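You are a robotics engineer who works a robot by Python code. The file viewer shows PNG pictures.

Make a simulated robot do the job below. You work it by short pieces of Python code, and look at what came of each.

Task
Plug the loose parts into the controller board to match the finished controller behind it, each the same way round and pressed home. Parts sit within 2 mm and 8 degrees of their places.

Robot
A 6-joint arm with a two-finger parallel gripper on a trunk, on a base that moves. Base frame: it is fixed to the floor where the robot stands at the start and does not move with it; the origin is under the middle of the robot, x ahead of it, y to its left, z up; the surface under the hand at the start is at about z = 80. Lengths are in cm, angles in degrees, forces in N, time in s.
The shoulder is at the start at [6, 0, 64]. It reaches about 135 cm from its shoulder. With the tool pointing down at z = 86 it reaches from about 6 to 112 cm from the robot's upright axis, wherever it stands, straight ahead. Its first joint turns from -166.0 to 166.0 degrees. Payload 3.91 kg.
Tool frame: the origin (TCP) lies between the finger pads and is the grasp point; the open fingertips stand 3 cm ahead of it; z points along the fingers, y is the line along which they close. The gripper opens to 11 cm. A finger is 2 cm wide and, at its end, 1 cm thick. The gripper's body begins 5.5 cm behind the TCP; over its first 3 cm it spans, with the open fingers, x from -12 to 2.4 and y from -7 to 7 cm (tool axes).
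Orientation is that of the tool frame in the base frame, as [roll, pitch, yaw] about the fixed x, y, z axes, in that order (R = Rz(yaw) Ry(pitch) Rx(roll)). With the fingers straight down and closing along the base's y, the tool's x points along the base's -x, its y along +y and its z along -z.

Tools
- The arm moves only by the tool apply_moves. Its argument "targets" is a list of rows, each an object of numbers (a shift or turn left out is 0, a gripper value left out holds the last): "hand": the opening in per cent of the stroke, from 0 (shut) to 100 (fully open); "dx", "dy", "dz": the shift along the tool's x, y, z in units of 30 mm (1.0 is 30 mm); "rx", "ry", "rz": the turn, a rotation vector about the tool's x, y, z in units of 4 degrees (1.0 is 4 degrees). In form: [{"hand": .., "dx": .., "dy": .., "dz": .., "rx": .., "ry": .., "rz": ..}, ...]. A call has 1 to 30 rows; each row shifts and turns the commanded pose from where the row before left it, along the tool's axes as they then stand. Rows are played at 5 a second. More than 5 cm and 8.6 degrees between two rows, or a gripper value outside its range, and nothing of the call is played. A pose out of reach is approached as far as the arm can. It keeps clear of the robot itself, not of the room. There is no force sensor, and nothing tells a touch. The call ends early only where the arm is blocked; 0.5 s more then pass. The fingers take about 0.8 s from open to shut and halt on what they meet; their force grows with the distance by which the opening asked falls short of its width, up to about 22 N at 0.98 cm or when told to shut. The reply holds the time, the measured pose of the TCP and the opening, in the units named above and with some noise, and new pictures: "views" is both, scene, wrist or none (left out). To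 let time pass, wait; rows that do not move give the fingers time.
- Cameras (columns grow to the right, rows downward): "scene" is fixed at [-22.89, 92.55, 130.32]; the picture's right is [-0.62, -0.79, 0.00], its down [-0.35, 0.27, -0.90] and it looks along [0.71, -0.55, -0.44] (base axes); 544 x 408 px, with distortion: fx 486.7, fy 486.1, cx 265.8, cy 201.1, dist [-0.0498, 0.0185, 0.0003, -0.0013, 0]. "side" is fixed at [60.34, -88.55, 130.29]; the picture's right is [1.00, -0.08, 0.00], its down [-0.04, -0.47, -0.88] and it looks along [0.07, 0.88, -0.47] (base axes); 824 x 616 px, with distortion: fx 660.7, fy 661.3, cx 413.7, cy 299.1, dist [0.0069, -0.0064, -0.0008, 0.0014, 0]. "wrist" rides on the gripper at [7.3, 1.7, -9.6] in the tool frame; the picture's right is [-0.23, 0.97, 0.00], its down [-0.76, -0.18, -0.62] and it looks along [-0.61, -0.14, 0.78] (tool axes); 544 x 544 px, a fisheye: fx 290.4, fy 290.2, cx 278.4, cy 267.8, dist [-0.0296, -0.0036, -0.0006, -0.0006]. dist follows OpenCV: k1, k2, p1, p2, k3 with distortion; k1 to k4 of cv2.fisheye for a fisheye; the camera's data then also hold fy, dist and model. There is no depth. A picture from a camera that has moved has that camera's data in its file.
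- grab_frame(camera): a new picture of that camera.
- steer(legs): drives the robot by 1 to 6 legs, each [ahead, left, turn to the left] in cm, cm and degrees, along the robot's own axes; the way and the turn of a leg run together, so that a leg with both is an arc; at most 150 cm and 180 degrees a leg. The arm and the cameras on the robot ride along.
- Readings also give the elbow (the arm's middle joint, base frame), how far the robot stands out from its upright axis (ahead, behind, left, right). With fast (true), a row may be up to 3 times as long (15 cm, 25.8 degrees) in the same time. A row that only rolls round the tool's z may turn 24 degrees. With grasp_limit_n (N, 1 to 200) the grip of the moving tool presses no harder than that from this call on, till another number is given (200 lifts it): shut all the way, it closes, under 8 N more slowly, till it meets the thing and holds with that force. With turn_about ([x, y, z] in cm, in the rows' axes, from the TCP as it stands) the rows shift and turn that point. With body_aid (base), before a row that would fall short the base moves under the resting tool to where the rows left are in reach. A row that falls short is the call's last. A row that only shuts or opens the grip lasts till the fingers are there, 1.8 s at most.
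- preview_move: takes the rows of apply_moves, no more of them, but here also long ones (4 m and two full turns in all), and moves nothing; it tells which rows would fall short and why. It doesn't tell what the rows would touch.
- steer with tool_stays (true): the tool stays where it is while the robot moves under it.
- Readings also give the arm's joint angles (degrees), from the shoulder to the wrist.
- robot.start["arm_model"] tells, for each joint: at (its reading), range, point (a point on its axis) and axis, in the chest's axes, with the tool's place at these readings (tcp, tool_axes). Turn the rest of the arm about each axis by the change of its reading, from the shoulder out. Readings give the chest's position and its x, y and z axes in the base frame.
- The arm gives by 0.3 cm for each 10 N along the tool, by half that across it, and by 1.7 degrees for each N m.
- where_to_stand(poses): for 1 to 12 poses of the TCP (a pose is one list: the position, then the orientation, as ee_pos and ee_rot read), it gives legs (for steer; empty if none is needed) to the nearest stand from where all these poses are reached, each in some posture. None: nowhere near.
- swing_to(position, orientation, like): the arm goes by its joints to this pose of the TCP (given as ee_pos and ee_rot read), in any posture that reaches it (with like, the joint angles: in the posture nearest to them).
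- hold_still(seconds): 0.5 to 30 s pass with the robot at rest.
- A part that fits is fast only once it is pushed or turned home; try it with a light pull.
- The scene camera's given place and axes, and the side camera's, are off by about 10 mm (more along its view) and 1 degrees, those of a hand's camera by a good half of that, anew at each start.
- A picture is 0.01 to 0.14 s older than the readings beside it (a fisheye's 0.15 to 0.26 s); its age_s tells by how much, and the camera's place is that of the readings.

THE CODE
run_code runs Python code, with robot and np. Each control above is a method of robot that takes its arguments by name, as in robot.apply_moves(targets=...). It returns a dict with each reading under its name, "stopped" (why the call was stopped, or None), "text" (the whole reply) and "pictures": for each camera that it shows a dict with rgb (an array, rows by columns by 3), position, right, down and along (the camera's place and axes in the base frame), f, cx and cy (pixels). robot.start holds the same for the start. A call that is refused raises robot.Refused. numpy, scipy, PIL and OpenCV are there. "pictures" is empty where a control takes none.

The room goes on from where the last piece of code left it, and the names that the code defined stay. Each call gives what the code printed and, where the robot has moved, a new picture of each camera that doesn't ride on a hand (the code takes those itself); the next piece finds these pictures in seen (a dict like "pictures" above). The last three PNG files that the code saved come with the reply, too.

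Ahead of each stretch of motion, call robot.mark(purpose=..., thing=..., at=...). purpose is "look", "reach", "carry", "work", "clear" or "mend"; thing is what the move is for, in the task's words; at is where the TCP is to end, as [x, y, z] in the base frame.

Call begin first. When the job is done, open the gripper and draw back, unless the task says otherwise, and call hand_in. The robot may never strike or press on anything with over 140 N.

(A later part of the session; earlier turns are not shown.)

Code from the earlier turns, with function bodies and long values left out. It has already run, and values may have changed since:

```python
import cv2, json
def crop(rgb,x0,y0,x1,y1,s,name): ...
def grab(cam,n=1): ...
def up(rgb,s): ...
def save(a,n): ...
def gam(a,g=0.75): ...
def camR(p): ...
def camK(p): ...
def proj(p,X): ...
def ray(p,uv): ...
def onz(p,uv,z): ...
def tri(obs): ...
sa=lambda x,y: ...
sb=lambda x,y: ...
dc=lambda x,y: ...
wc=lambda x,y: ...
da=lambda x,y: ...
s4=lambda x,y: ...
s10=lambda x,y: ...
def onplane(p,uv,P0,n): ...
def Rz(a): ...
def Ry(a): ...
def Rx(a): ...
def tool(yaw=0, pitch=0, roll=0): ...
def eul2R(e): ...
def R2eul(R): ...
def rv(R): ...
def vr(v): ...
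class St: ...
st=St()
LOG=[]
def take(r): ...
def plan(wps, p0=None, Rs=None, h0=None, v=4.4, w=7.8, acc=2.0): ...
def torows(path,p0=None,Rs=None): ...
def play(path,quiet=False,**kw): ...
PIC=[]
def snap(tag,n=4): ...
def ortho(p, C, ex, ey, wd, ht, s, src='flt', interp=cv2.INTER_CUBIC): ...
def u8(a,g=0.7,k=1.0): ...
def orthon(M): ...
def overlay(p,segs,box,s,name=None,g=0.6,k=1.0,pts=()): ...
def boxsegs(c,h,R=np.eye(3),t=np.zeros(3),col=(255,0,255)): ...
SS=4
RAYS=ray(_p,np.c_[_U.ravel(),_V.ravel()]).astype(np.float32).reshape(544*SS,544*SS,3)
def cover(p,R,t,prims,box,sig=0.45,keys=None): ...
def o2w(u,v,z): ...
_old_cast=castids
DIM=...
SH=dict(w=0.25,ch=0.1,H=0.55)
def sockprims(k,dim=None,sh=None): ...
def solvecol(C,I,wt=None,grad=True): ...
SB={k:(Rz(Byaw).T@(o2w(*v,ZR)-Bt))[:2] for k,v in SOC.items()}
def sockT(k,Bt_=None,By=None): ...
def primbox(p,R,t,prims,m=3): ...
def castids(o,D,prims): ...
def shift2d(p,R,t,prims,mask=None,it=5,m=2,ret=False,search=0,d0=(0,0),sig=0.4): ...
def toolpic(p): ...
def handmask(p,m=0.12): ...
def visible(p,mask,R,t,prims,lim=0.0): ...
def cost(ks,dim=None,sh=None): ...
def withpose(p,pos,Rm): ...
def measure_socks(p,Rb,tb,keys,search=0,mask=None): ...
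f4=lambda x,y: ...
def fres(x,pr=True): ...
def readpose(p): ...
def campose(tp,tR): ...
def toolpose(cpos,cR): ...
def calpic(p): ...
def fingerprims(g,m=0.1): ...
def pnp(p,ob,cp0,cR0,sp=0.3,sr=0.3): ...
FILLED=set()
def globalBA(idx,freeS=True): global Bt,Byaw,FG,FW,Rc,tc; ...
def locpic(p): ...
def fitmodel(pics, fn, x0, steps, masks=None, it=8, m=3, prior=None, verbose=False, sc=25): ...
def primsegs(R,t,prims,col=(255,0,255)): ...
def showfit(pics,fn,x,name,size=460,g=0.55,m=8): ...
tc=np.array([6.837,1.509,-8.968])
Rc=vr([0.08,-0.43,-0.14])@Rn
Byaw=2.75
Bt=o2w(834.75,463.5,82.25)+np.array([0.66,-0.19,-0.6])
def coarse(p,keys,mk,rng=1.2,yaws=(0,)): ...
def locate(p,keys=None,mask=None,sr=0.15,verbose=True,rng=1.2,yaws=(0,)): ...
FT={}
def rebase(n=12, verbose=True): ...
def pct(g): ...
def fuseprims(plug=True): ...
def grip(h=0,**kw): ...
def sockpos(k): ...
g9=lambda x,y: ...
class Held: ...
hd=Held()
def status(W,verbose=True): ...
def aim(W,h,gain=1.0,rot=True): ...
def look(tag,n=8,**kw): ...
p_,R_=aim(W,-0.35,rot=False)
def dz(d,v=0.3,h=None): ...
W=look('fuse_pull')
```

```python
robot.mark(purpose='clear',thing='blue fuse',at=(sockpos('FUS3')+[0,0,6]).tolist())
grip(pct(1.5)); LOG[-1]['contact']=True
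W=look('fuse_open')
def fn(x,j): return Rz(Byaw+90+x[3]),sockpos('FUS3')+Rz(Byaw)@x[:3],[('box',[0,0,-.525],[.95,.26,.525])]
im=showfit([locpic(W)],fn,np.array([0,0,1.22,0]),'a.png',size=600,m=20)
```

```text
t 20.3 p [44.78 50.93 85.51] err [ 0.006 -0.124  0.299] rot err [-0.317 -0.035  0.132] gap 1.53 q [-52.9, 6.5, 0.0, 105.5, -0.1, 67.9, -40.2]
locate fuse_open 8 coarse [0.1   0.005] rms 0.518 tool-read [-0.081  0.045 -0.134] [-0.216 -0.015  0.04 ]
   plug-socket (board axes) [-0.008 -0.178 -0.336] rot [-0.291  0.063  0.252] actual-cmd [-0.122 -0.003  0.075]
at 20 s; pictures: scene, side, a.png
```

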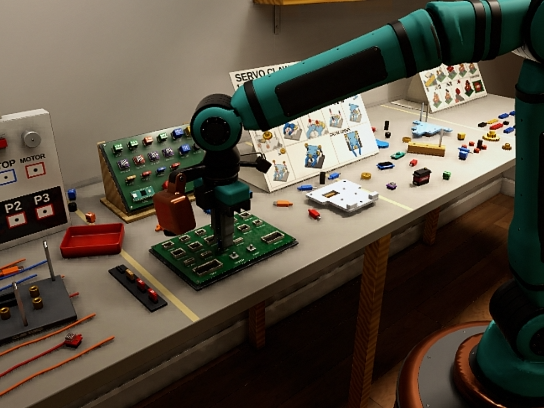

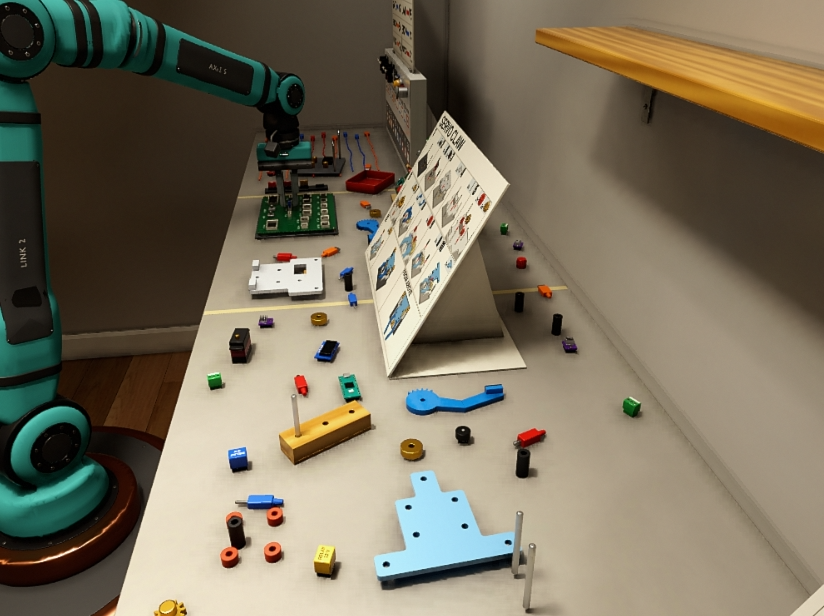

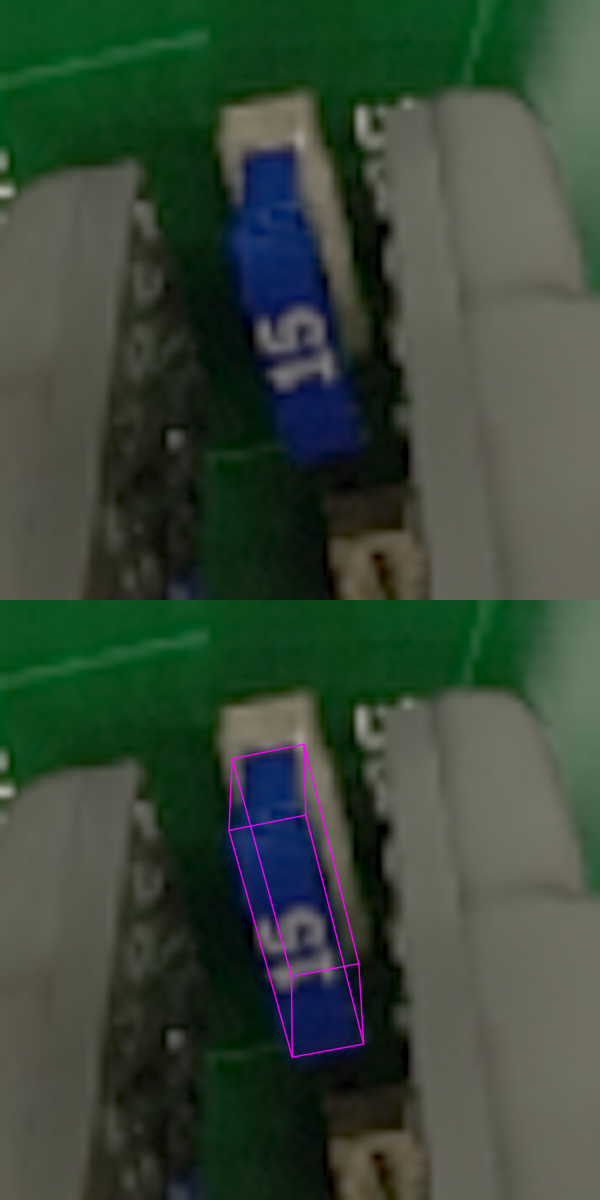

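```python
FILLED.add('FUS3'); INST={'FUS3':[('box',[0,0,0.62],[.28,.97,.62])]}
_handmask=handmask
def fullmask(p,held=None,m=0.12):
    mk=_handmask(p,m); D=RAYS[SS//2::SS,SS//2::SS].reshape(-1,3)
    if held: mk=mk|(_old_cast(held[0].T@(tc-held[1]),D@(held[0].T@Rc).T,held[2])[0].reshape(544,544)>0)
    q=locpic(p); Rb=Rz(Byaw); im=np.zeros((544,544),np.uint8)
    for k,prs in INST.items():
        for pr in prs:
            h=np.array(pr[2])+0.15; pts=np.array([np.array(pr[1])+h*[a,b,c] for a in(-1,0,1) for b in(-1,0,1) for c in(-1,1)])@Rb.T+sockpos(k)
            cv2.fillConvexPoly(im,cv2.convexHull(np.round(proj(q,pts)).astype(np.int32)),1)
    return mk|(im>0)
hd.body=None
def look(tag,n=8,stat=True,**kw):
    W=snap(tag,n); locate(W,mask=fullmask(W,hd.body),**kw)
    if stat: status(W)
    return W
def offnow():
    p=PIC[-1]; tp,tR=toolpose(*p['loc']) if 'loc' in p else readpose(p); return tp-p['cp']
def fusefn(x,j): return Rz(x[3]),x[:3],[('box',[0,0,-.55],[.94,.25,.55]),('box',[0,0,-1.1-.325],[1.0,0.33,.325])]
G=np.r_[FT['tan'][:2],84.4]
robot.mark(purpose='reach',thing='tan fuse',at=G.tolist())
play(plan([dict(p=st.cp+[0,0,3.2],v=2.0),dict(p=G+[-0.1,-0.3,4.0],R=tool(4.7),h=pct(2.4)),dict(p=G+[-0.1,-0.05,2.2],v=1.5)]))
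W=look('fuse_pre',stat=False)
x,rms,sd,_=fitmodel([locpic(W)],fusefn,FT['tan'][:4],[.03,.03,0,1],[handmask(W)]); print(x,rms,sd)
im=showfit([locpic(W)],fusefn,x,None,size=500,m=12)
save(np.hstack([im,u8(cv2.resize(W['flt'],(1000,1000),interpolation=cv2.INTER_CUBIC))]),'a.png')
```

```text
t 24.1 p [46.59 68.91 86.85] err [-0.023 -0.079  0.25 ] rot err [-0.208  0.083  0.2  ] gap 2.34 q [-59.6, 21.1, 0.0, 84.3, -0.1, 74.6, 54.7]
locate fuse_pre 14 coarse [ 0.057 -0.147] rms 0.07 tool-read [-0.05   0.122 -0.065] [-0.05   0.002 -0.038]
[46.689 69.046 82.191  5.093] 9.367919767346791 [0.013 0.007 0.    0.522]
at 24 s; pictures: scene, side, a.png
```

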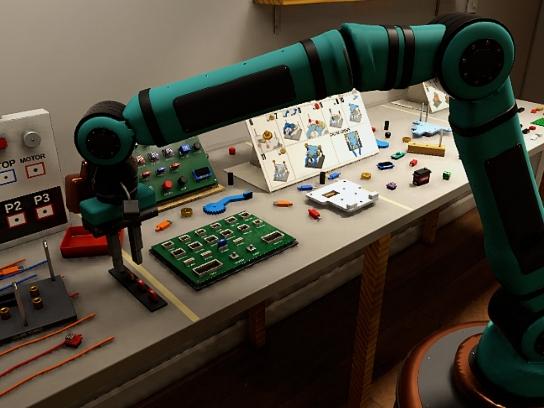

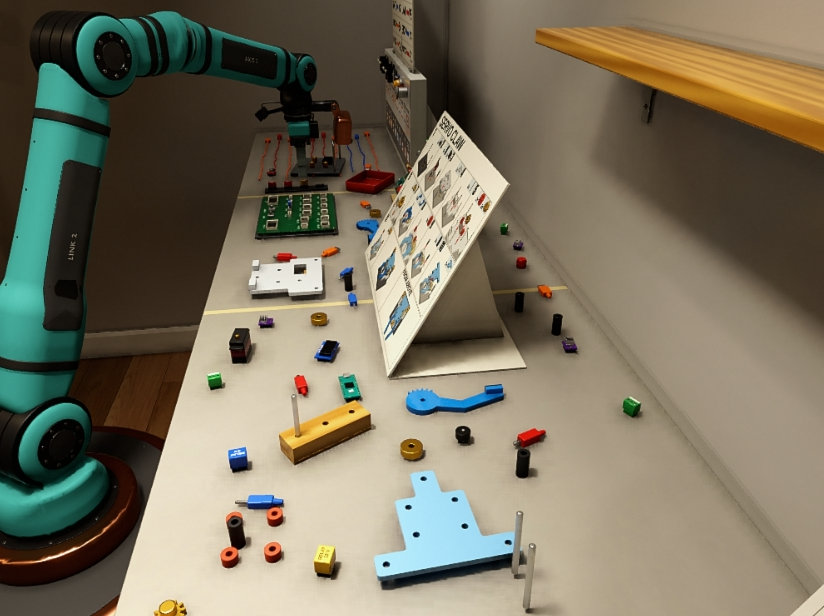

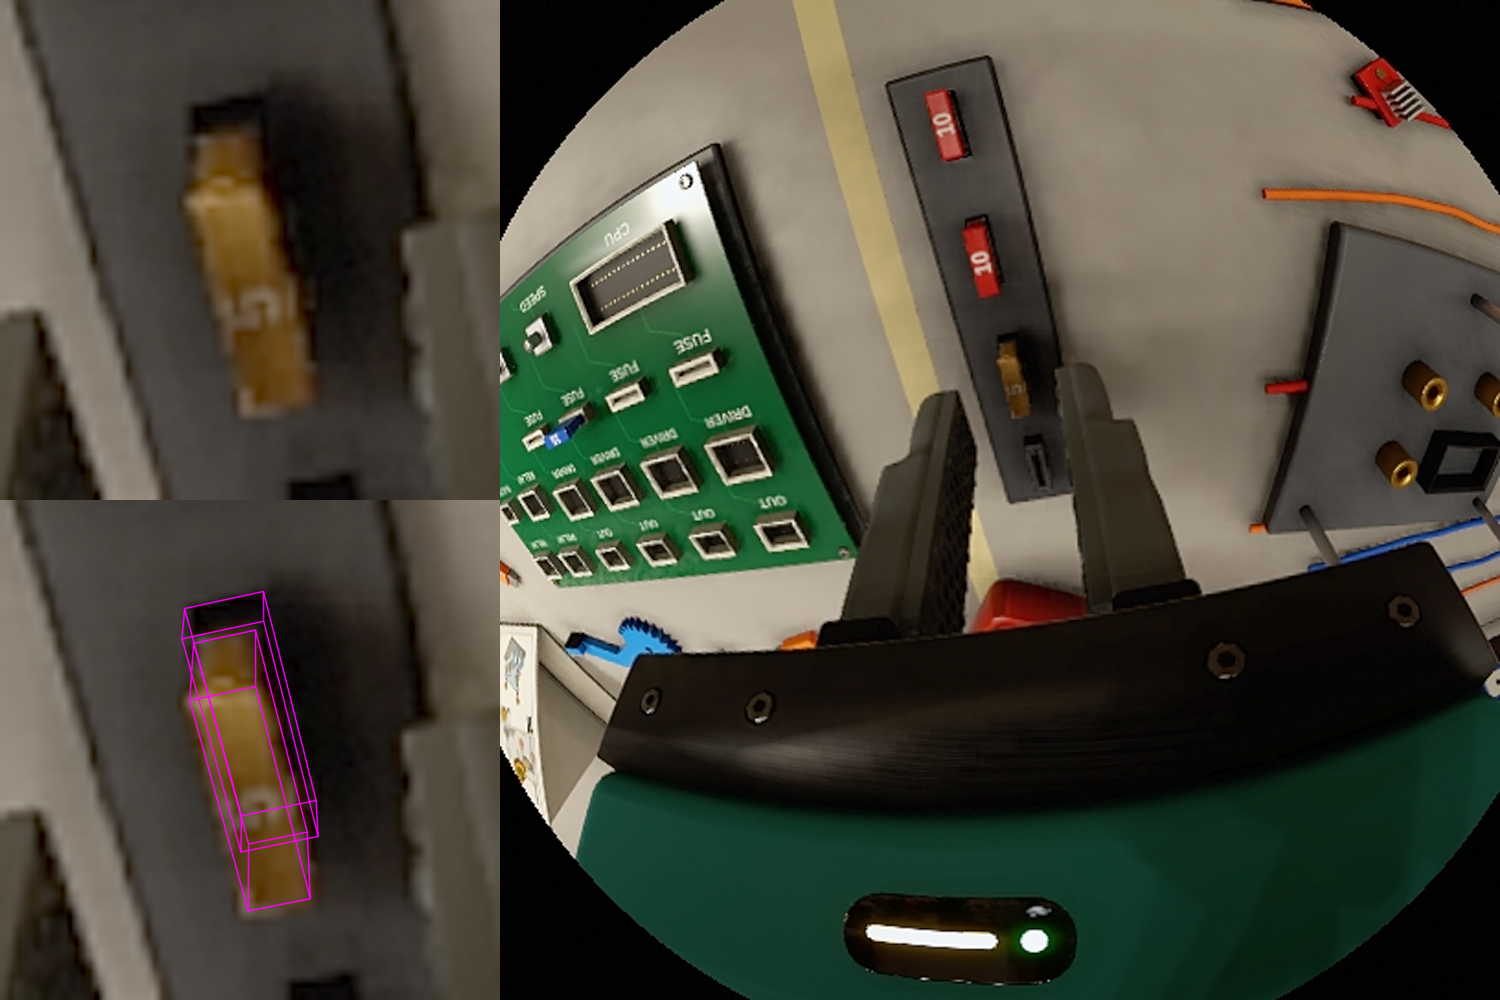

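```python
def fuse_pick(P,yaw,k,name):
    off=offnow(); off[2]-=0.1; G=np.r_[P[:2],84.38]
    play(plan([dict(p=G-off,R=tool(yaw),h=pct(1.5),v=1.2)],acc=1),quiet=True)
    W=look('at',stat=False); tp,tR=toolpose(*W['loc']); print('top in tool',tR.T@(P-tp))
    grip(0); W2=look('gripped',stat=False); tp2,tR2=toolpose(*W2['loc']); inh=tR2.T@(P-tp2); print('top in tool',inh)
    hd.plug=np.array([inh[0],-0.015,inh[2]+1.77]); hd.k=k; hd.Rdes=tool(Byaw+90); hd.body=None; hd.name=name; hd.inh=inh
    S=sockpos(k); H=S+[0,0,0.75]-hd.Rdes@hd.plug; off=np.array([-0.12,0.1,0.2])
    robot.mark(purpose='carry',thing=name,at=(H-[0,0,1.3]).tolist())
    play(plan([dict(p=st.cp+[0,0,1.2],v=1.0,r=0),dict(p=st.cp+[0,-0.3,4.2],v=2.5),dict(p=H-off+[0,0.3,2.2],R=hd.Rdes),dict(p=H-off,v=1.5)]))
    W3=look('hover')
    ims=[]
    for p in (W,W2,W3):
        sg=primsegs(np.eye(3),np.array([inh[0],-0.015,inh[2]]),[('box',[0,0,.525],[.95,.26,.525])])
        ims.append(np.vstack([overlay(toolpic(p),[],(255,185,300,255),8,g=0.45),overlay(toolpic(p),sg,(255,185,300,255),8,g=0.45)]))
    save(np.hstack(ims),'a.png')
fuse_pick(np.array([46.71,69.04,82.19]),4.7,'FUS1','tan fuse')
```

```text
locate at 13 coarse [ 0.01 -0.2 ] rms 0.075 tool-read [ 0.061  0.072 -0.141] [-0.061  0.013 -0.037]
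top in tool [ 0.015 -0.037  2.239]
t 26.5 p [46.7  68.83 84.71] err [ 0.002 -0.097  0.336] rot err [-0.208  0.083  0.2  ] gap 0.47 q [-59.6, 21.4, 0.0, 85.9, -0.1, 72.6, 54.7]
locate gripped 13 coarse [ 0.065 -0.297] rms 0.072 tool-read [ 0.01   0.186 -0.112] [-0.046 -0.01  -0.029]
top in tool [-0.06  -0.015  2.339]
t 30.6 p [44.28 58.67 86.45] err [-0.113  0.058  0.07 ] rot err [-0.3   -0.015 -0.187] gap 0.46 q [-56.9, 11.7, 0.0, 97.6, -0.1, 70.8, -35.8]
locate hover 10 coarse [ 0.003 -0.05 ] rms 0.113 tool-read [-0.031  0.07   0.103] [-0.386  0.184 -0.095]
   plug-socket (board axes) [-0.004 -0.035  0.676] rot [-0.687  0.278 -0.292] actual-cmd [-0.103  0.114  0.126]
at 31 s; pictures: scene, side, a.png
```

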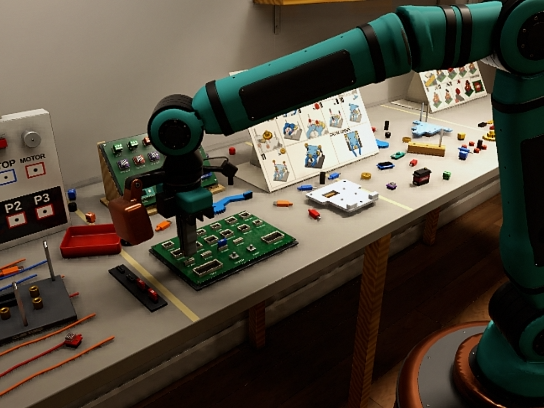

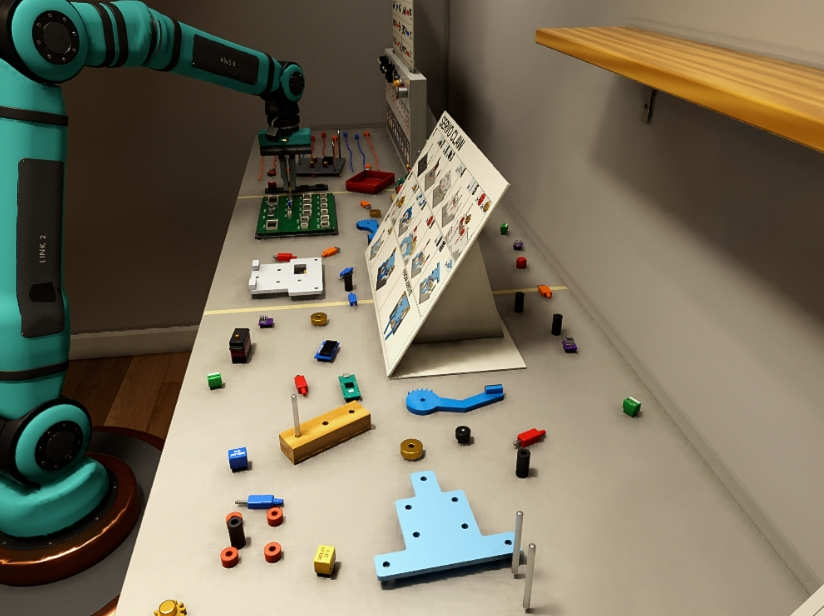

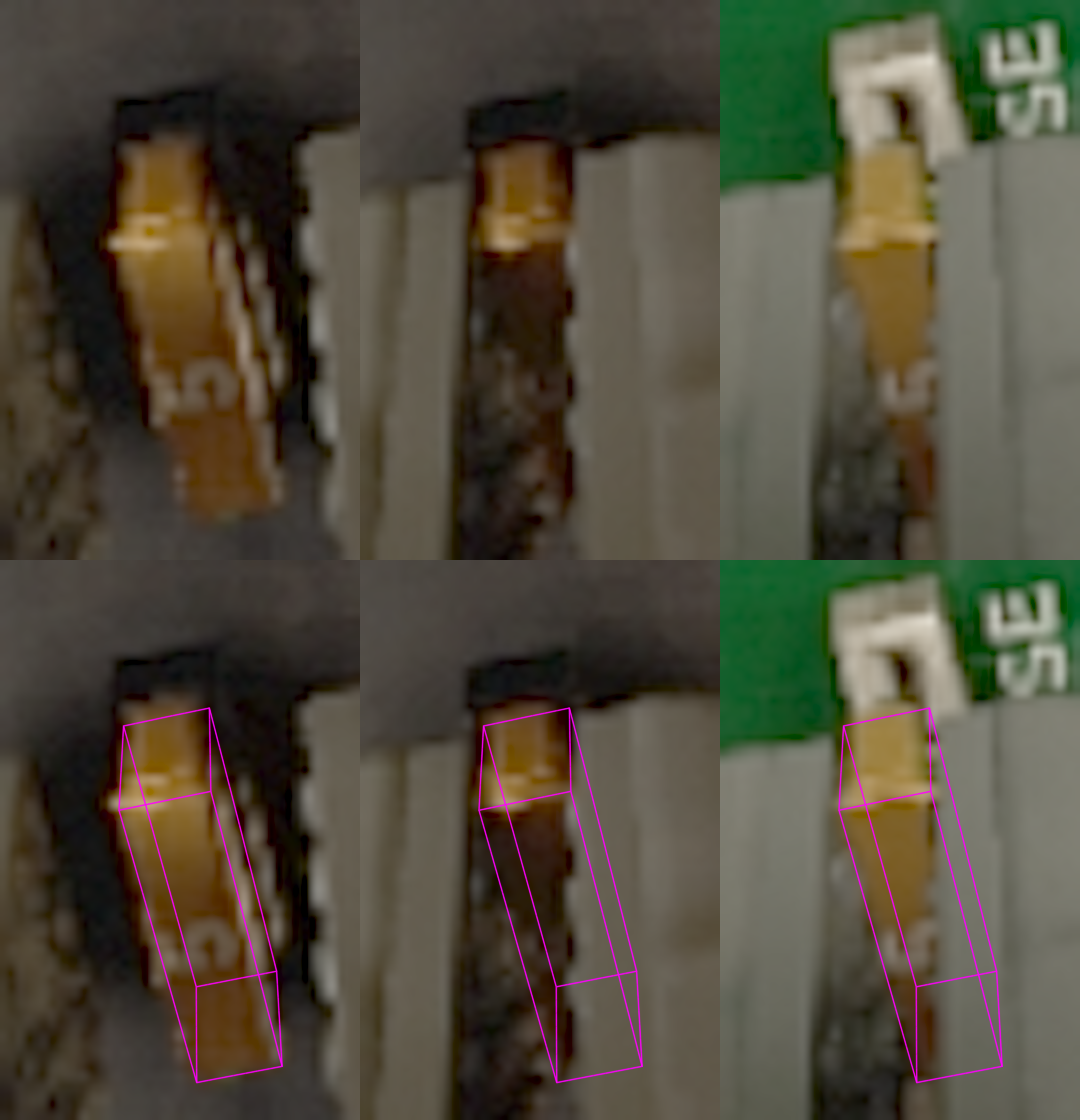

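```python
W=PIC[-1]; ks=list(W['ob']); print(ks,np.round(proj(locpic(W),[sockpos(k) for k in ks])-np.array([W['ob'][k][0] for k in ks]),2).T,[round(W['ob'][k][1]) for k in ks])
close=[(i,k) for i,p in enumerate(PIC) if p['tag'] in('fuse_hover','hover','fuse_mouth','board2','fuse_pre') for k in p['ob'] if p['ob'][k][2]>13]
print(len(close))
def cost2(ks,dim=None,sh=None,sig=0.4):
    s=0
    for i,k in ks:
        q=locpic(PIC[i]); t=sockpos(k); s+=shift2d(q,Rz(Byaw),t,sockprims(k,dim,sh),it=3,d0=PIC[i]['ob'][k][0]-proj(q,t)[0],sig=sig)[1]**2
    return s/len(ks)
def para(c,stp):
    den=c[0]-2*c[1]+c[2]; return float(np.clip(stp*(c[0]-c[2])/(2*den),-2*stp,2*stp)) if den>0 else (-stp if c[0]<c[2] else stp)
print([cost2(close[::2],sig=s) for s in (0.2,0.3,0.4,0.5)])
for rep in range(2):
    for key,stp in (('H',.06),('w',.015),('ch',.02)):
        c=[cost2(close[::2],sh={**SH,key:SH[key]+dd}) for dd in (-stp,0,stp)]; SH[key]+=para(c,stp)
    for ty in DIM:
        ks=[g for g in close if g[1][:3]==ty][:8]
        if not ks: continue
        for j in (0,1):
            c=[cost2(ks,dim=list(np.array(DIM[ty])+np.eye(2)[j]*dd)) for dd in (-.02,0,.02)]; DIM[ty][j]+=para(c,.02)
    print({k:np.round(v,3).tolist() for k,v in DIM.items()},SH)
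r=[]
for k in list(W['ob'])[:8]:
    d,rms,I,M=shift2d(locpic(W),Rz(Byaw),sockpos(k),sockprims(k),it=7,ret=True)
    r.append(np.vstack([cv2.resize(u8(I),(190,220),interpolation=cv2.INTER_NEAREST),cv2.resize(u8(M),(190,220),interpolation=cv2.INTER_NEAREST)]))
save(np.hstack(r),'a.png'); save(u8(up(W['flt'][:360],2.5)),'b.png')
```

```text
['OUT1', 'OUT2', 'OUT3', 'OUT4', 'DRV1', 'DRV2', 'DRV3', 'DRV4', 'FUS2', 'CPU1'] [[ 0.11  0.03 -0.02  0.01  0.19  0.07 -0.05 -0.13 -0.03 -0.29]
 [ 0.05 -0.05 -0.17 -0.15  0.04  0.04  0.03  0.01 -0.09  0.16]] [16, 16, 20, 22, 15, 16, 25, 25, 14, 18]
37
[np.float64(448.31128893182614), np.float64(427.7872682204835), np.float64(413.4815010888328), np.float64(406.7646549556943)]
{'OUT': [0.73, 0.986], 'REL': [0.884, 1.064], 'DRV': [0.938, 1.143], 'BUZ': [0.684, 0.832], 'FUS': [0.349, 1.02], 'CPU': [1.138, 2.562], 'DIS': [1.152, 2.172]} {'w': 0.21550505197101194, 'ch': 0.10692250171173914, 'H': 0.734174667860385}
{'OUT': [0.722, 0.979], 'REL': [0.876, 1.075], 'DRV': [0.93, 1.136], 'BUZ': [0.676, 0.826], 'FUS': [0.346, 1.016], 'CPU': [1.13, 2.553], 'DIS': [1.152, 2.172]} {'w': 0.19797976993658703, 'ch': 0.10448167748558622, 'H': 0.7472547539726783}
at 31 s; pictures: a.png, b.png
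```

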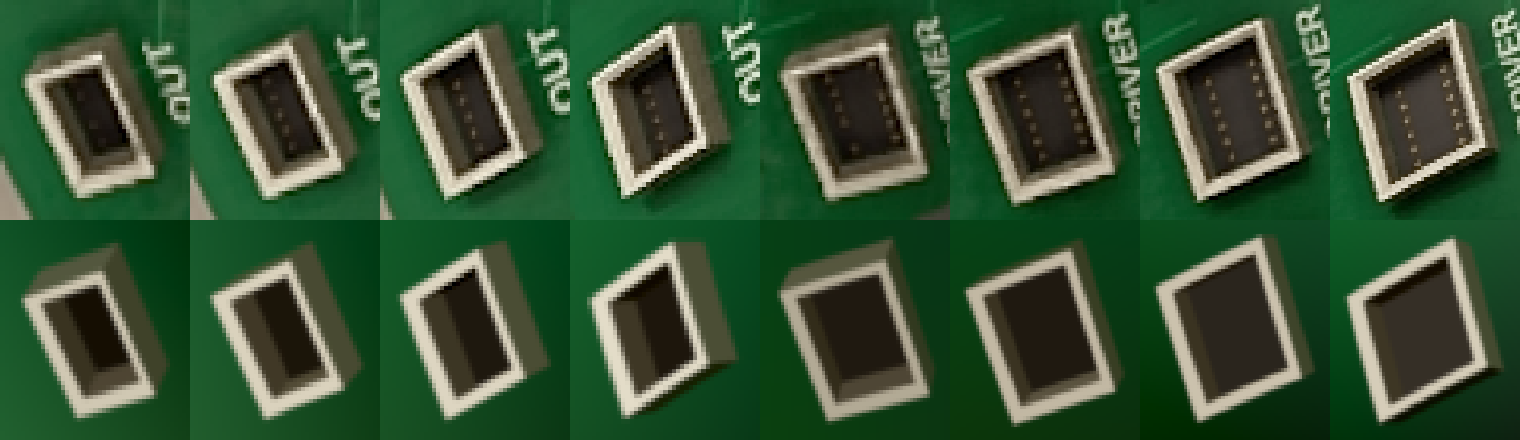

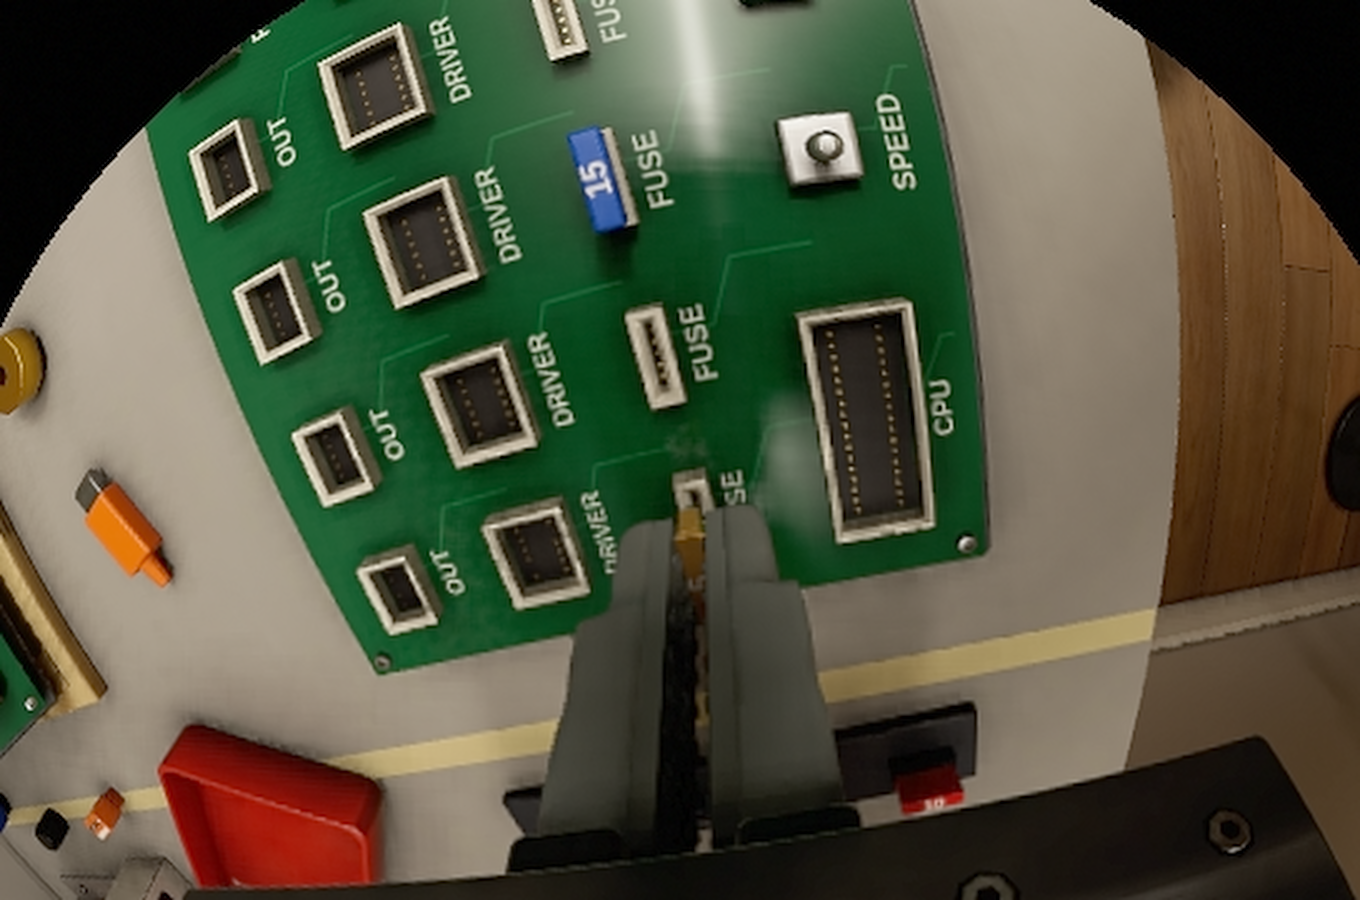

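```python
SH['H']=0.66
BI=[i for i,p in enumerate(PIC) if p['tag'] in('board1','board2','fuse_pre','fuse_hover','hover','fuse_mouth','gripped')]
def relocate(i):
    p=PIC[i]; ks=list(p['ob']); cp_,cR_=p['loc']; mk=handmask(p)
    p['ob']=measure_socks(withpose(p,cp_,cR_),Rz(Byaw),Bt,ks,mask=mk); cp0,cR0=campose(*readpose(p)); a,b,e=pnp(p,p['ob'],cp0,cR0,sp=.5,sr=.15); p['loc']=(a,b); return round(e,3)
for rep in range(2):
    print([relocate(i) for i in BI]); 
    import io,contextlib
    with contextlib.redirect_stdout(io.StringIO()) as f: globalBA(BI)
print(f.getvalue()); print({k:np.round(v,3).tolist() for k,v in SB.items()})
# PCB level from the printed labels
def hp(G,s): return G-cv2.GaussianBlur(G,(0,0),s)
def bortho(p,c,w,h,z,s=40,src='r'):
    Rb=Rz(Byaw); q=locpic(p); q['r']=p['flt'][...,0]; 
    return ortho(q,Bt+Rb@np.r_[c,z],-Rb[:,1],-Rb[:,0],w,h,s,src=src)
ims=[]
for z in (-0.5,-0.55,-0.6,-0.65,-0.7,-0.75):
    a=[hp(bortho(PIC[i],[0.55,-2.1],2.6,0.8,z),6) for i in (3,4,8)]; print(z,np.corrcoef([x.ravel() for x in a])[np.triu_indices(3,1)])
save(np.vstack([u8(bortho(PIC[i],[0,0],25,17,-0.6,s=45,src='flt')) for i in (3,8)]),'a.png')
```

```text
[np.float64(0.045), np.float64(0.037), np.float64(0.042), np.float64(0.061), np.float64(0.078), np.float64(0.055), np.float64(0.053), np.float64(0.147)]
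[np.float64(0.071), np.float64(0.048), np.float64(0.036), np.float64(0.028), np.float64(0.028), np.float64(0.04), np.float64(0.038), np.float64(0.048)]
3 board1 [ 0.057 -0.026 -0.073] [ 0.095 -0.164  0.   ] vs cmd [ 0.075  0.003 -0.007] [ 0.051 -0.155  0.109]
4 board2 [-0.027 -0.199 -0.027] [-0.13   0.053 -0.   ] vs cmd [ 0.174  0.01  -0.096] [-0.045 -0.074  0.11 ]
5 fuse_pre [-0.014 -0.073  0.038] [-0.051 -0.002  0.056] vs cmd [ 0.189 -0.095  0.055] [-0.363  0.021  0.083]
8 fuse_hover [0.084 0.036 0.04 ] [-0.03  -0.     0.008] vs cmd [-0.106  0.084  0.234] [-0.042 -0.063 -0.08 ]
9 fuse_mouth [-0.014  0.011  0.082] [-0.046  0.025 -0.011] vs cmd [-0.105  0.144  0.123] [-0.25  -0.073 -0.202]
14 fuse_pre [-0.055  0.059 -0.047] [-0.011 -0.043 -0.014] vs cmd [0.006 0.049 0.125] [-0.222  0.003  0.208]
16 gripped [ 0.004  0.125 -0.092] [-0.012 -0.063 -0.017] vs cmd [-0.054  0.07   0.175] [-0.183 -0.022  0.251]
17 hover [-0.021  0.005  0.075] [-0.105  0.068 -0.04 ] vs cmd [-0.093  0.049  0.097] [-0.406  0.162 -0.236]
tc [ 6.768  1.482 -8.961] rot [-0.031 -0.201 -0.102] Bt [46.309 49.768 81.728] 2.949801518863332 scale 0.9999416019298891 pitch 3.713483200097032 0.9672936891000254 0.11007906623067935 
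sd [0.037 0.023 0.064 0.041 0.04  0.132 0.035 0.036 0.065 0.133 0.269] rms 0.5888272116208794

{'OUT1': [5.881, 9.026], 'OUT2': [5.879, 5.31], 'OUT3': [5.876, 1.603], 'OUT4': [5.872, -2.109], 'REL1': [5.866, -6.011], 'REL2': [5.858, -9.619], 'DRV1': [2.17, 9.034], 'DRV2': [2.167, 5.318], 'DRV3': [2.164, 1.606], 'DRV4': [2.159, -2.107], 'REL3': [1.655, -6.008], 'BUZ1': [1.651, -9.619], 'FUS1': [-1.541, 9.048], 'FUS2': [-1.541, 5.327], 'FUS3': [-1.546, 1.604], 'FUS4': [-1.545, -2.101], 'CPU1': [-5.457, 7.639], 'DIS1': [-4.946, -8.023], 'POT1': [-5.447, 1.808], 'POT2': [-5.451, -2.204]}
-0.5 [0.699 0.746 0.351]
-0.55 [0.847 0.803 0.665]
-0.6 [0.902 0.815 0.826]
-0.65 [0.829 0.78  0.645]
-0.7 [0.65  0.697 0.298]
-0.75 [0.44  0.575 0.092]
at 31 s; pictures: a.png
```

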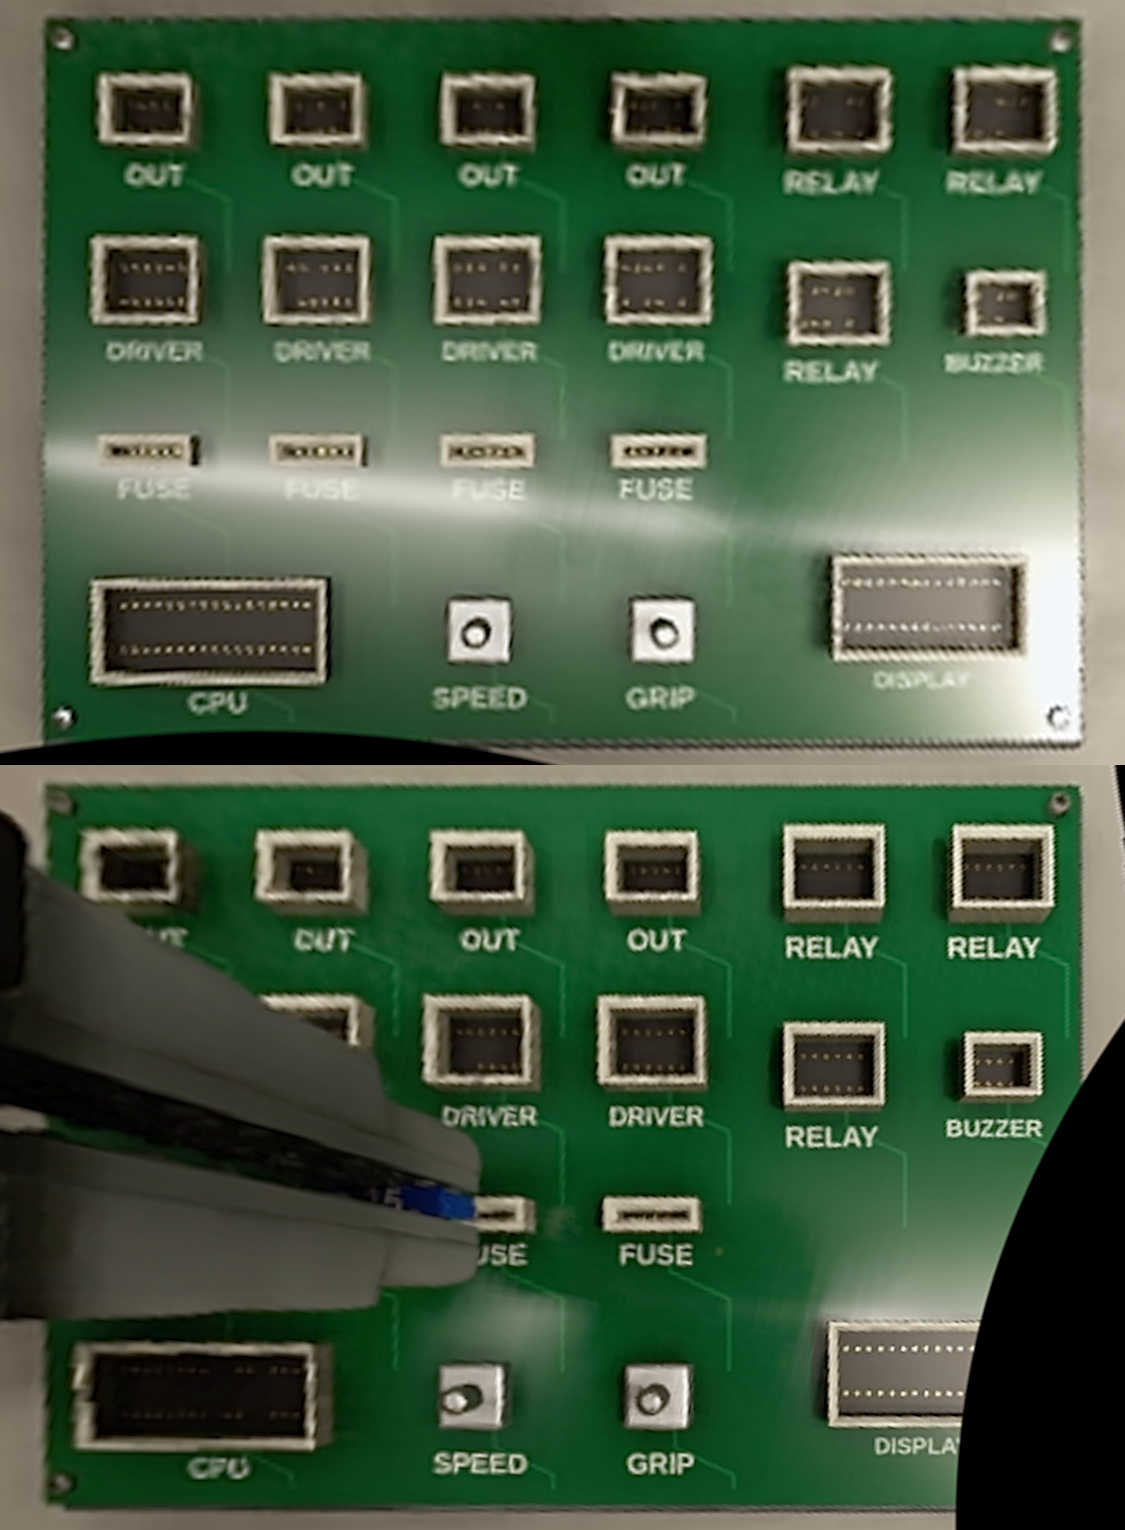

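```python
SH['H']=0.62
def insert(depth=0.54,over=0.55,pull=0.22,tol=0.06,first=0.2,enter=0.33):
    W=PIC[-1]; p_,R_=aim(W,first)
    play(plan([dict(p=p_,R=R_,v=0.5)],acc=1.5),quiet=True); W=look('mouth',verbose=False)
    for i in range(2):
        e=status(W,False)[0]
        if np.abs(e[:2]).max()<tol+0.04: break
        p_,R_=aim(W,0.12,rot=False); play(plan([dict(p=p_,R=R_,v=0.3)],acc=1),quiet=True); W=look('mouth',verbose=False)
    e,er,tp,tR=status(W,False); hd.free=(tp-st.cp)[2]
    robot.mark(purpose='work',thing=hd.name,at=(tp-[0,0,e[2]+depth]).tolist())
    p_,R_=aim(W,-enter,rot=False,gain=0.8); play(plan([dict(p=p_,R=R_,v=0.3)],acc=1),quiet=True); LOG[-1]['contact']=True
    W=look('in',verbose=False); e,er,tp,tR=status(W,False)
    if e[2]>-enter+0.15: print('NOT IN'); return False
    return press(depth,over,pull)
def press(depth=0.54,over=0.55,pull=0.22):
    e,er,tp,tR=status(PIC[-1],False); give=(tp-st.cp)[2]-hd.free
    dz(-(depth+e[2])-over+give); W=look('pressed',verbose=False); e1,er,tp,tR=status(W,False); give=(tp-st.cp)[2]-hd.free
    dz(give+pull,v=0.45); W=look('pull',verbose=False); e2,er,tp,tR=status(W,False); g2=(tp-st.cp)[2]-hd.free
    print('pressed to',round(e1[2],3),'force',round(give/0.03),'N; after pull',round(e2[2],3),'pull',round(-g2/0.03),'N')
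    return e2[2]<e1[2]+0.1
def strip(n=4,box=(250,180,305,255),s=6,name='a.png',g=0.5):
    save(np.hstack([overlay(locpic(p),[],box,s,g=g) for p in PIC[-n:]]),name)
tp2,tR2=toolpose(*PIC[16]['loc']); LPx=[locpic(PIC[i]) for i in (3,4,5,14)]; MKx=[handmask(PIC[i]) for i in (3,4,5,14)]
x,rms,sd,_=fitmodel(LPx,fusefn,FT['tan'][:4],[.03,.03,.03,1],MKx,it=6); print(x,tR2.T@(x[:3]-tp2),hd.inh); FT['tan'][:4]=x
x,rms,sd,_=fitmodel(LPx,fusefn,FT['red1'][:4],[.03,.03,.03,1],MKx,it=6); print(x); FT['red1'][:4]=x
x,rms,sd,_=fitmodel(LPx[3:],fusefn,[39.1,68.4,x[2],4.7],[.03,.03,0,1],MKx[3:],it=8); print(x); FT['red2']=x
inh=tR2.T@(FT['tan'][:3]-tp2); hd.plug=np.array([inh[0],-0.01,inh[2]+1.77]); hd.Rdes=tool(Byaw+90)
ok=insert(); print(ok); strip(5)
```

```text
[46.712 68.965 82.23   4.843] [-0.064 -0.031  2.319] [-0.06  -0.015  2.339]
[42.918 68.663 82.192  4.427]
[39.117 68.375 82.192  4.303]
   plug-socket (board axes) [ 0.023 -0.024  0.173] rot [-0.071 -0.017  0.194] actual-cmd [-0.07   0.032  0.071]
   plug-socket (board axes) [-0.063 -0.022 -0.32 ] rot [-0.034 -0.025  0.199] actual-cmd [-0.137  0.009  0.08 ]
   plug-socket (board axes) [-0.004  0.017 -0.52 ] rot [ 0.121 -0.166  0.156] actual-cmd [-0.091  0.039  0.64 ]
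   plug-socket (board axes) [ 0.01   0.019 -0.519] rot [ 0.041 -0.078  0.167] actual-cmd [-0.07   0.048 -0.148]
pressed to -0.52 force 19 N; after pull -0.519 pull 7 N
True
at 34 s; pictures: scene, side, a.png
```

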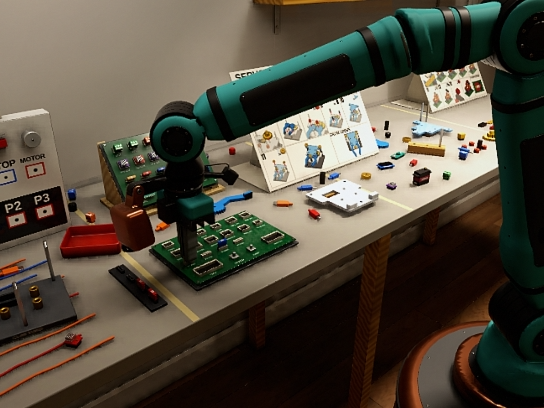

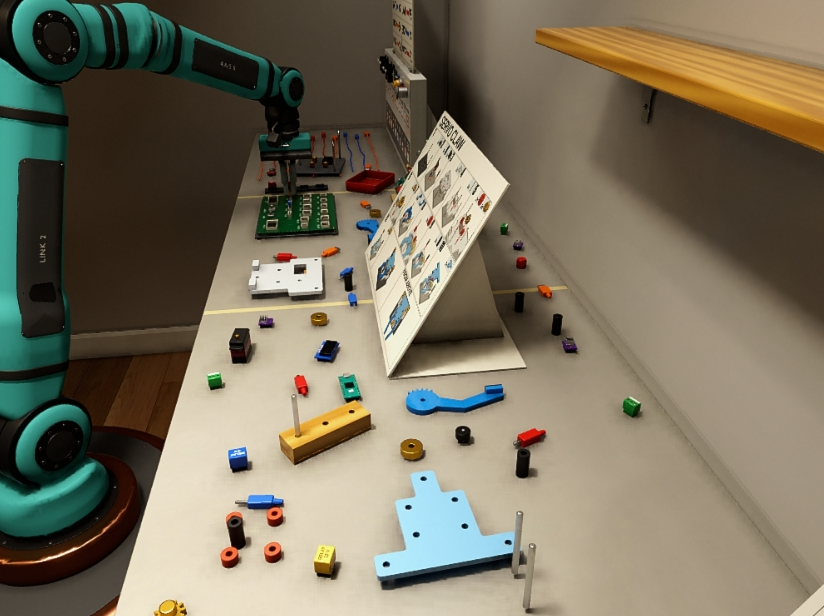

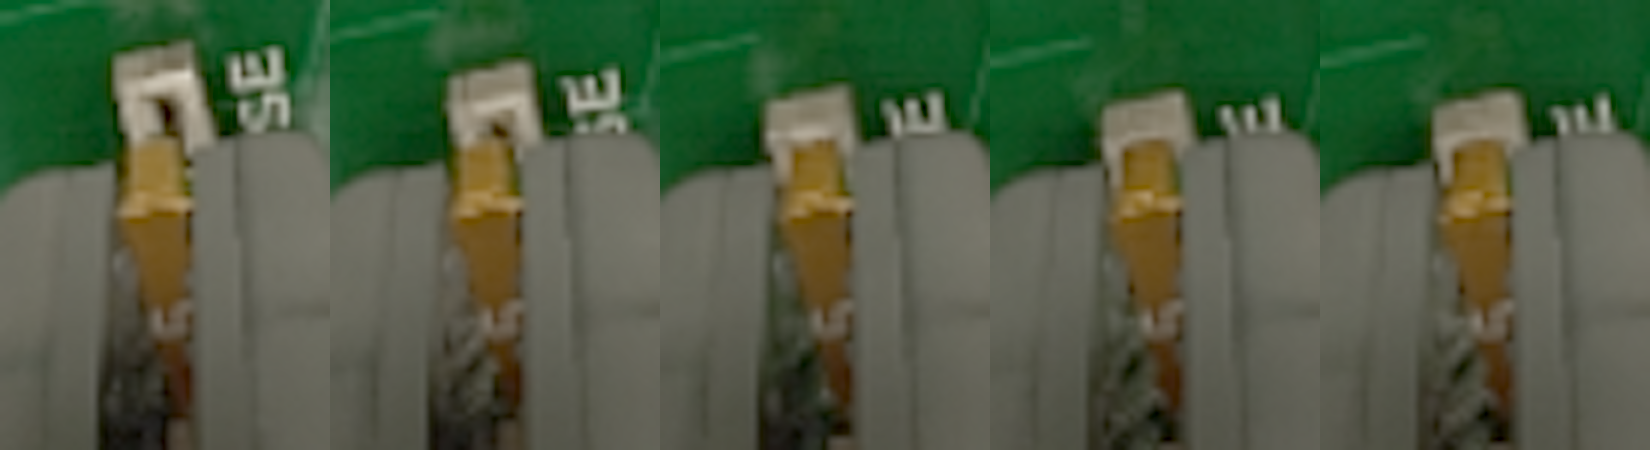

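```python
def release(gap,prims,up_=3.2):
    robot.mark(purpose='clear',thing=hd.name,at=(st.cp+[0,0,up_]).tolist())
    grip(pct(gap),quiet=True); LOG[-1]['contact']=True; FILLED.add(hd.k); INST[hd.k]=prims; hd.body=None
FUSEI=[('box',[0,0,0.62],[.28,.97,.62])]
def fuse_go(key,name):
    G=np.r_[FT[key][:2],84.4]
    robot.mark(purpose='reach',thing=name,at=G.tolist())
    play(plan([dict(p=st.cp+[0,0,3.2],v=2.0),dict(p=G+[-0.05,-0.3,3.8],R=tool(4.6),h=pct(2.4)),dict(p=G+[-0.05,-0.05,2.2],v=1.5)]),quiet=True)
    W=look('fuse_pre',stat=False)
    x,rms,sd,_=fitmodel([locpic(W)],fusefn,np.r_[FT[key][:2],82.21,4.6],[.03,.03,0,1],[handmask(W)]); print(x,rms,sd)
    showfit([locpic(W)],fusefn,x,'b.png',size=300,m=12)
    assert np.abs(x[:2]-FT[key][:2]).max()<0.15
    return np.r_[(x[:2]+FT[key][:2])/2,82.21]
release(1.5,FUSEI)
P_=fuse_go('red1','red fuse'); fuse_pick(P_,4.6,'FUS2','red fuse')
```

```text
locate fuse_pre 13 coarse [-0.102  0.045] rms 0.064 tool-read [0.005 0.043 0.061] [ 0.001 -0.046  0.068]
[42.882 68.687 82.21   6.795] 9.352521764017515 [0.015 0.007 0.    0.543]
locate at 8 coarse [-0.042 -0.152] rms 0.031 tool-read [ 0.045  0.105 -0.114] [-0.128 -0.069 -0.017]
top in tool [-0.052  0.017  2.042]
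t 40.5 p [42.85 68.58 84.45] err [-0.109  0.033  0.205] rot err [ 0.108 -0.092  0.1  ] gap 0.43 q [-61.9, 19.4, 0.0, 89.2, -0.2, 71.1, 57.2]
locate gripped 8 coarse [ 0.005 -0.1  ] rms 0.045 tool-read [-0.012  0.065 -0.093] [-0.106 -0.106  0.003]
top in tool [-0.072 -0.025  2.101]
t 44.7 p [44.59 54.7  86.41] err [-0.014 -0.135  0.261] rot err [-0.11   0.195 -0.25 ] gap 0.43 q [-54.9, 8.9, 0.0, 101.4, 0.0, 69.7, -37.9]
locate hover 11 coarse [ 0.003 -0.05 ] rms 0.051 tool-read [ 0.015  0.035 -0.105] [0.017 0.049 0.048]
   plug-socket (board axes) [ 0.014 -0.114  0.654] rot [-0.121  0.221 -0.08 ] actual-cmd [-0.085 -0.005  0.104]
at 45 s; pictures: scene, side, b.png, a.png
```

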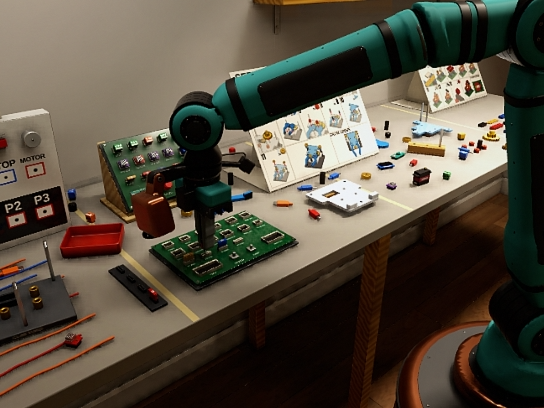

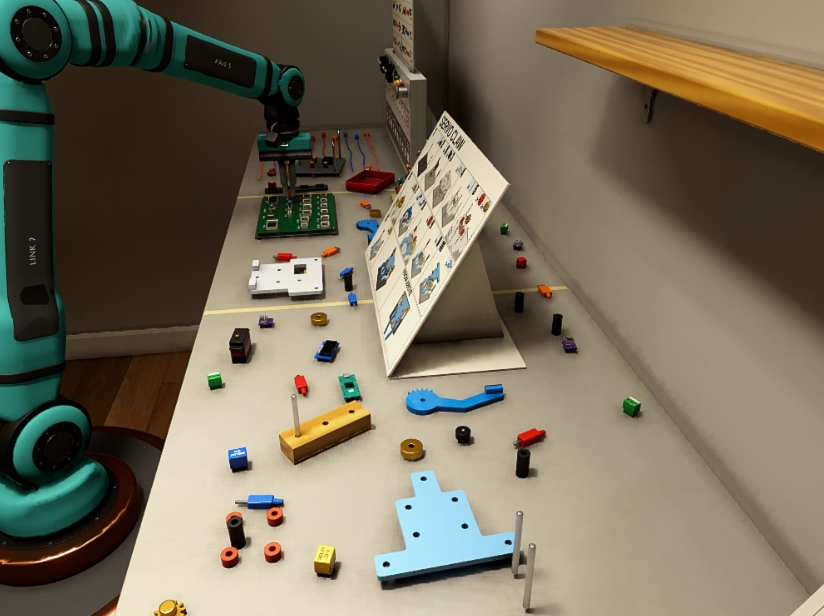

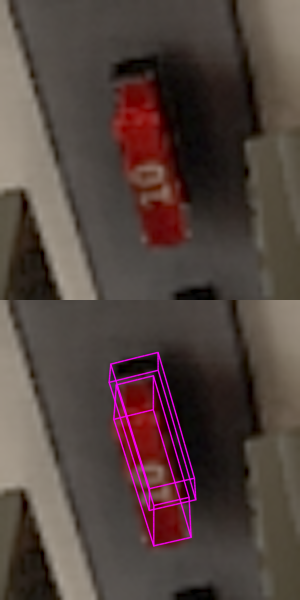

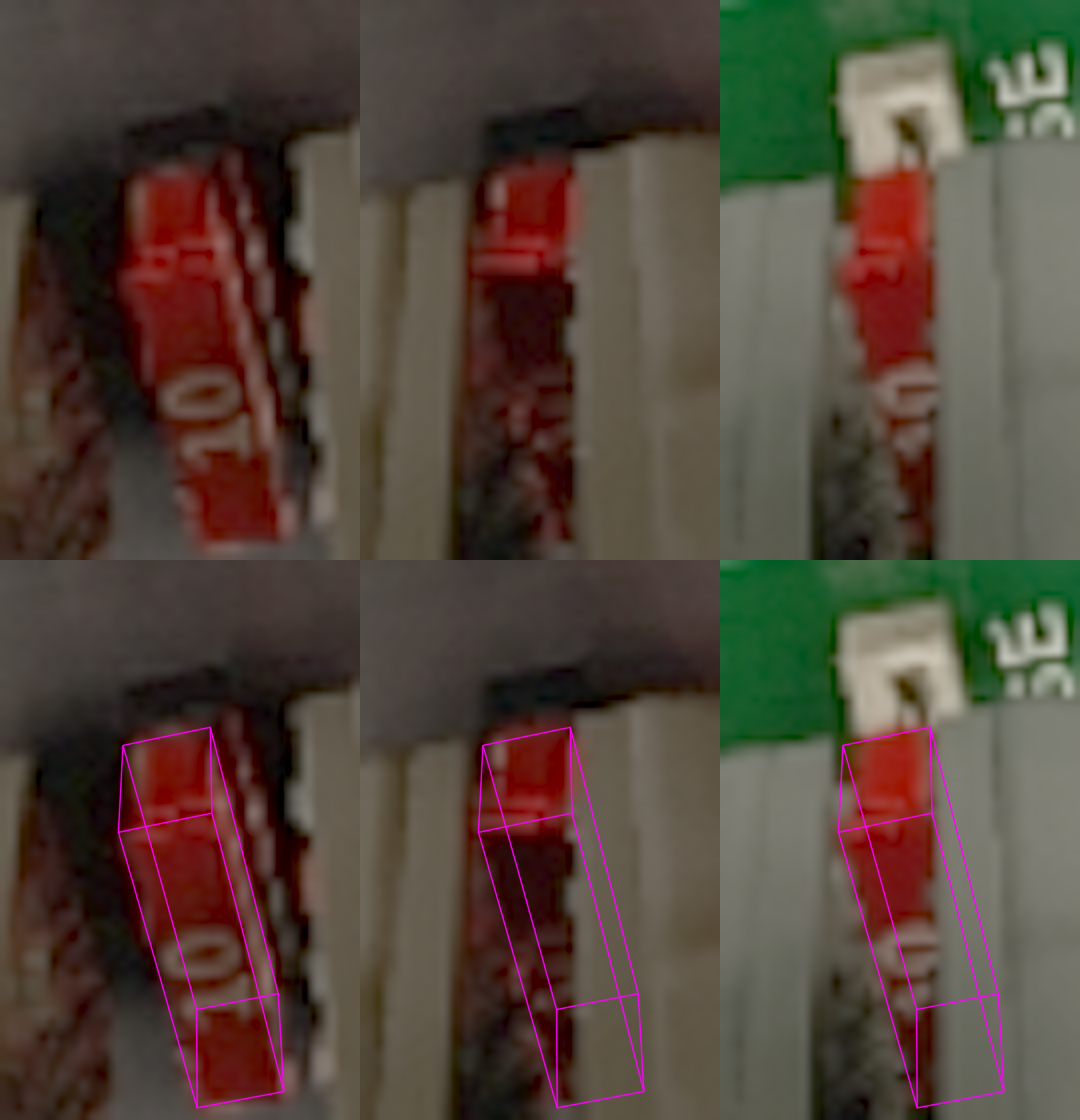

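```python
ok=insert(); print(ok); strip(5)
```

```text
plug-socket (board axes) [-0.005 -0.184  0.251] rot [-0.11   0.18  -0.108] actual-cmd [-0.068 -0.182  0.155]
   plug-socket (board axes) [ 0.004 -0.     0.023] rot [ 0.222 -0.072 -0.115] actual-cmd [-0.081 -0.204  0.057]
   plug-socket (board axes) [ 0.016  0.078 -0.211] rot [ 0.1   -0.132 -0.154] actual-cmd [-0.074 -0.117  0.176]
   plug-socket (board axes) [ 0.021  0.026 -0.542] rot [ 0.07  -0.14  -0.131] actual-cmd [-0.066 -0.167  0.605]
   plug-socket (board axes) [ 0.008  0.026 -0.552] rot [ 0.024 -0.152 -0.145] actual-cmd [-0.081 -0.164 -0.172]
pressed to -0.542 force 18 N; after pull -0.552 pull 8 N
True
at 49 s; pictures: scene, side, a.png
```

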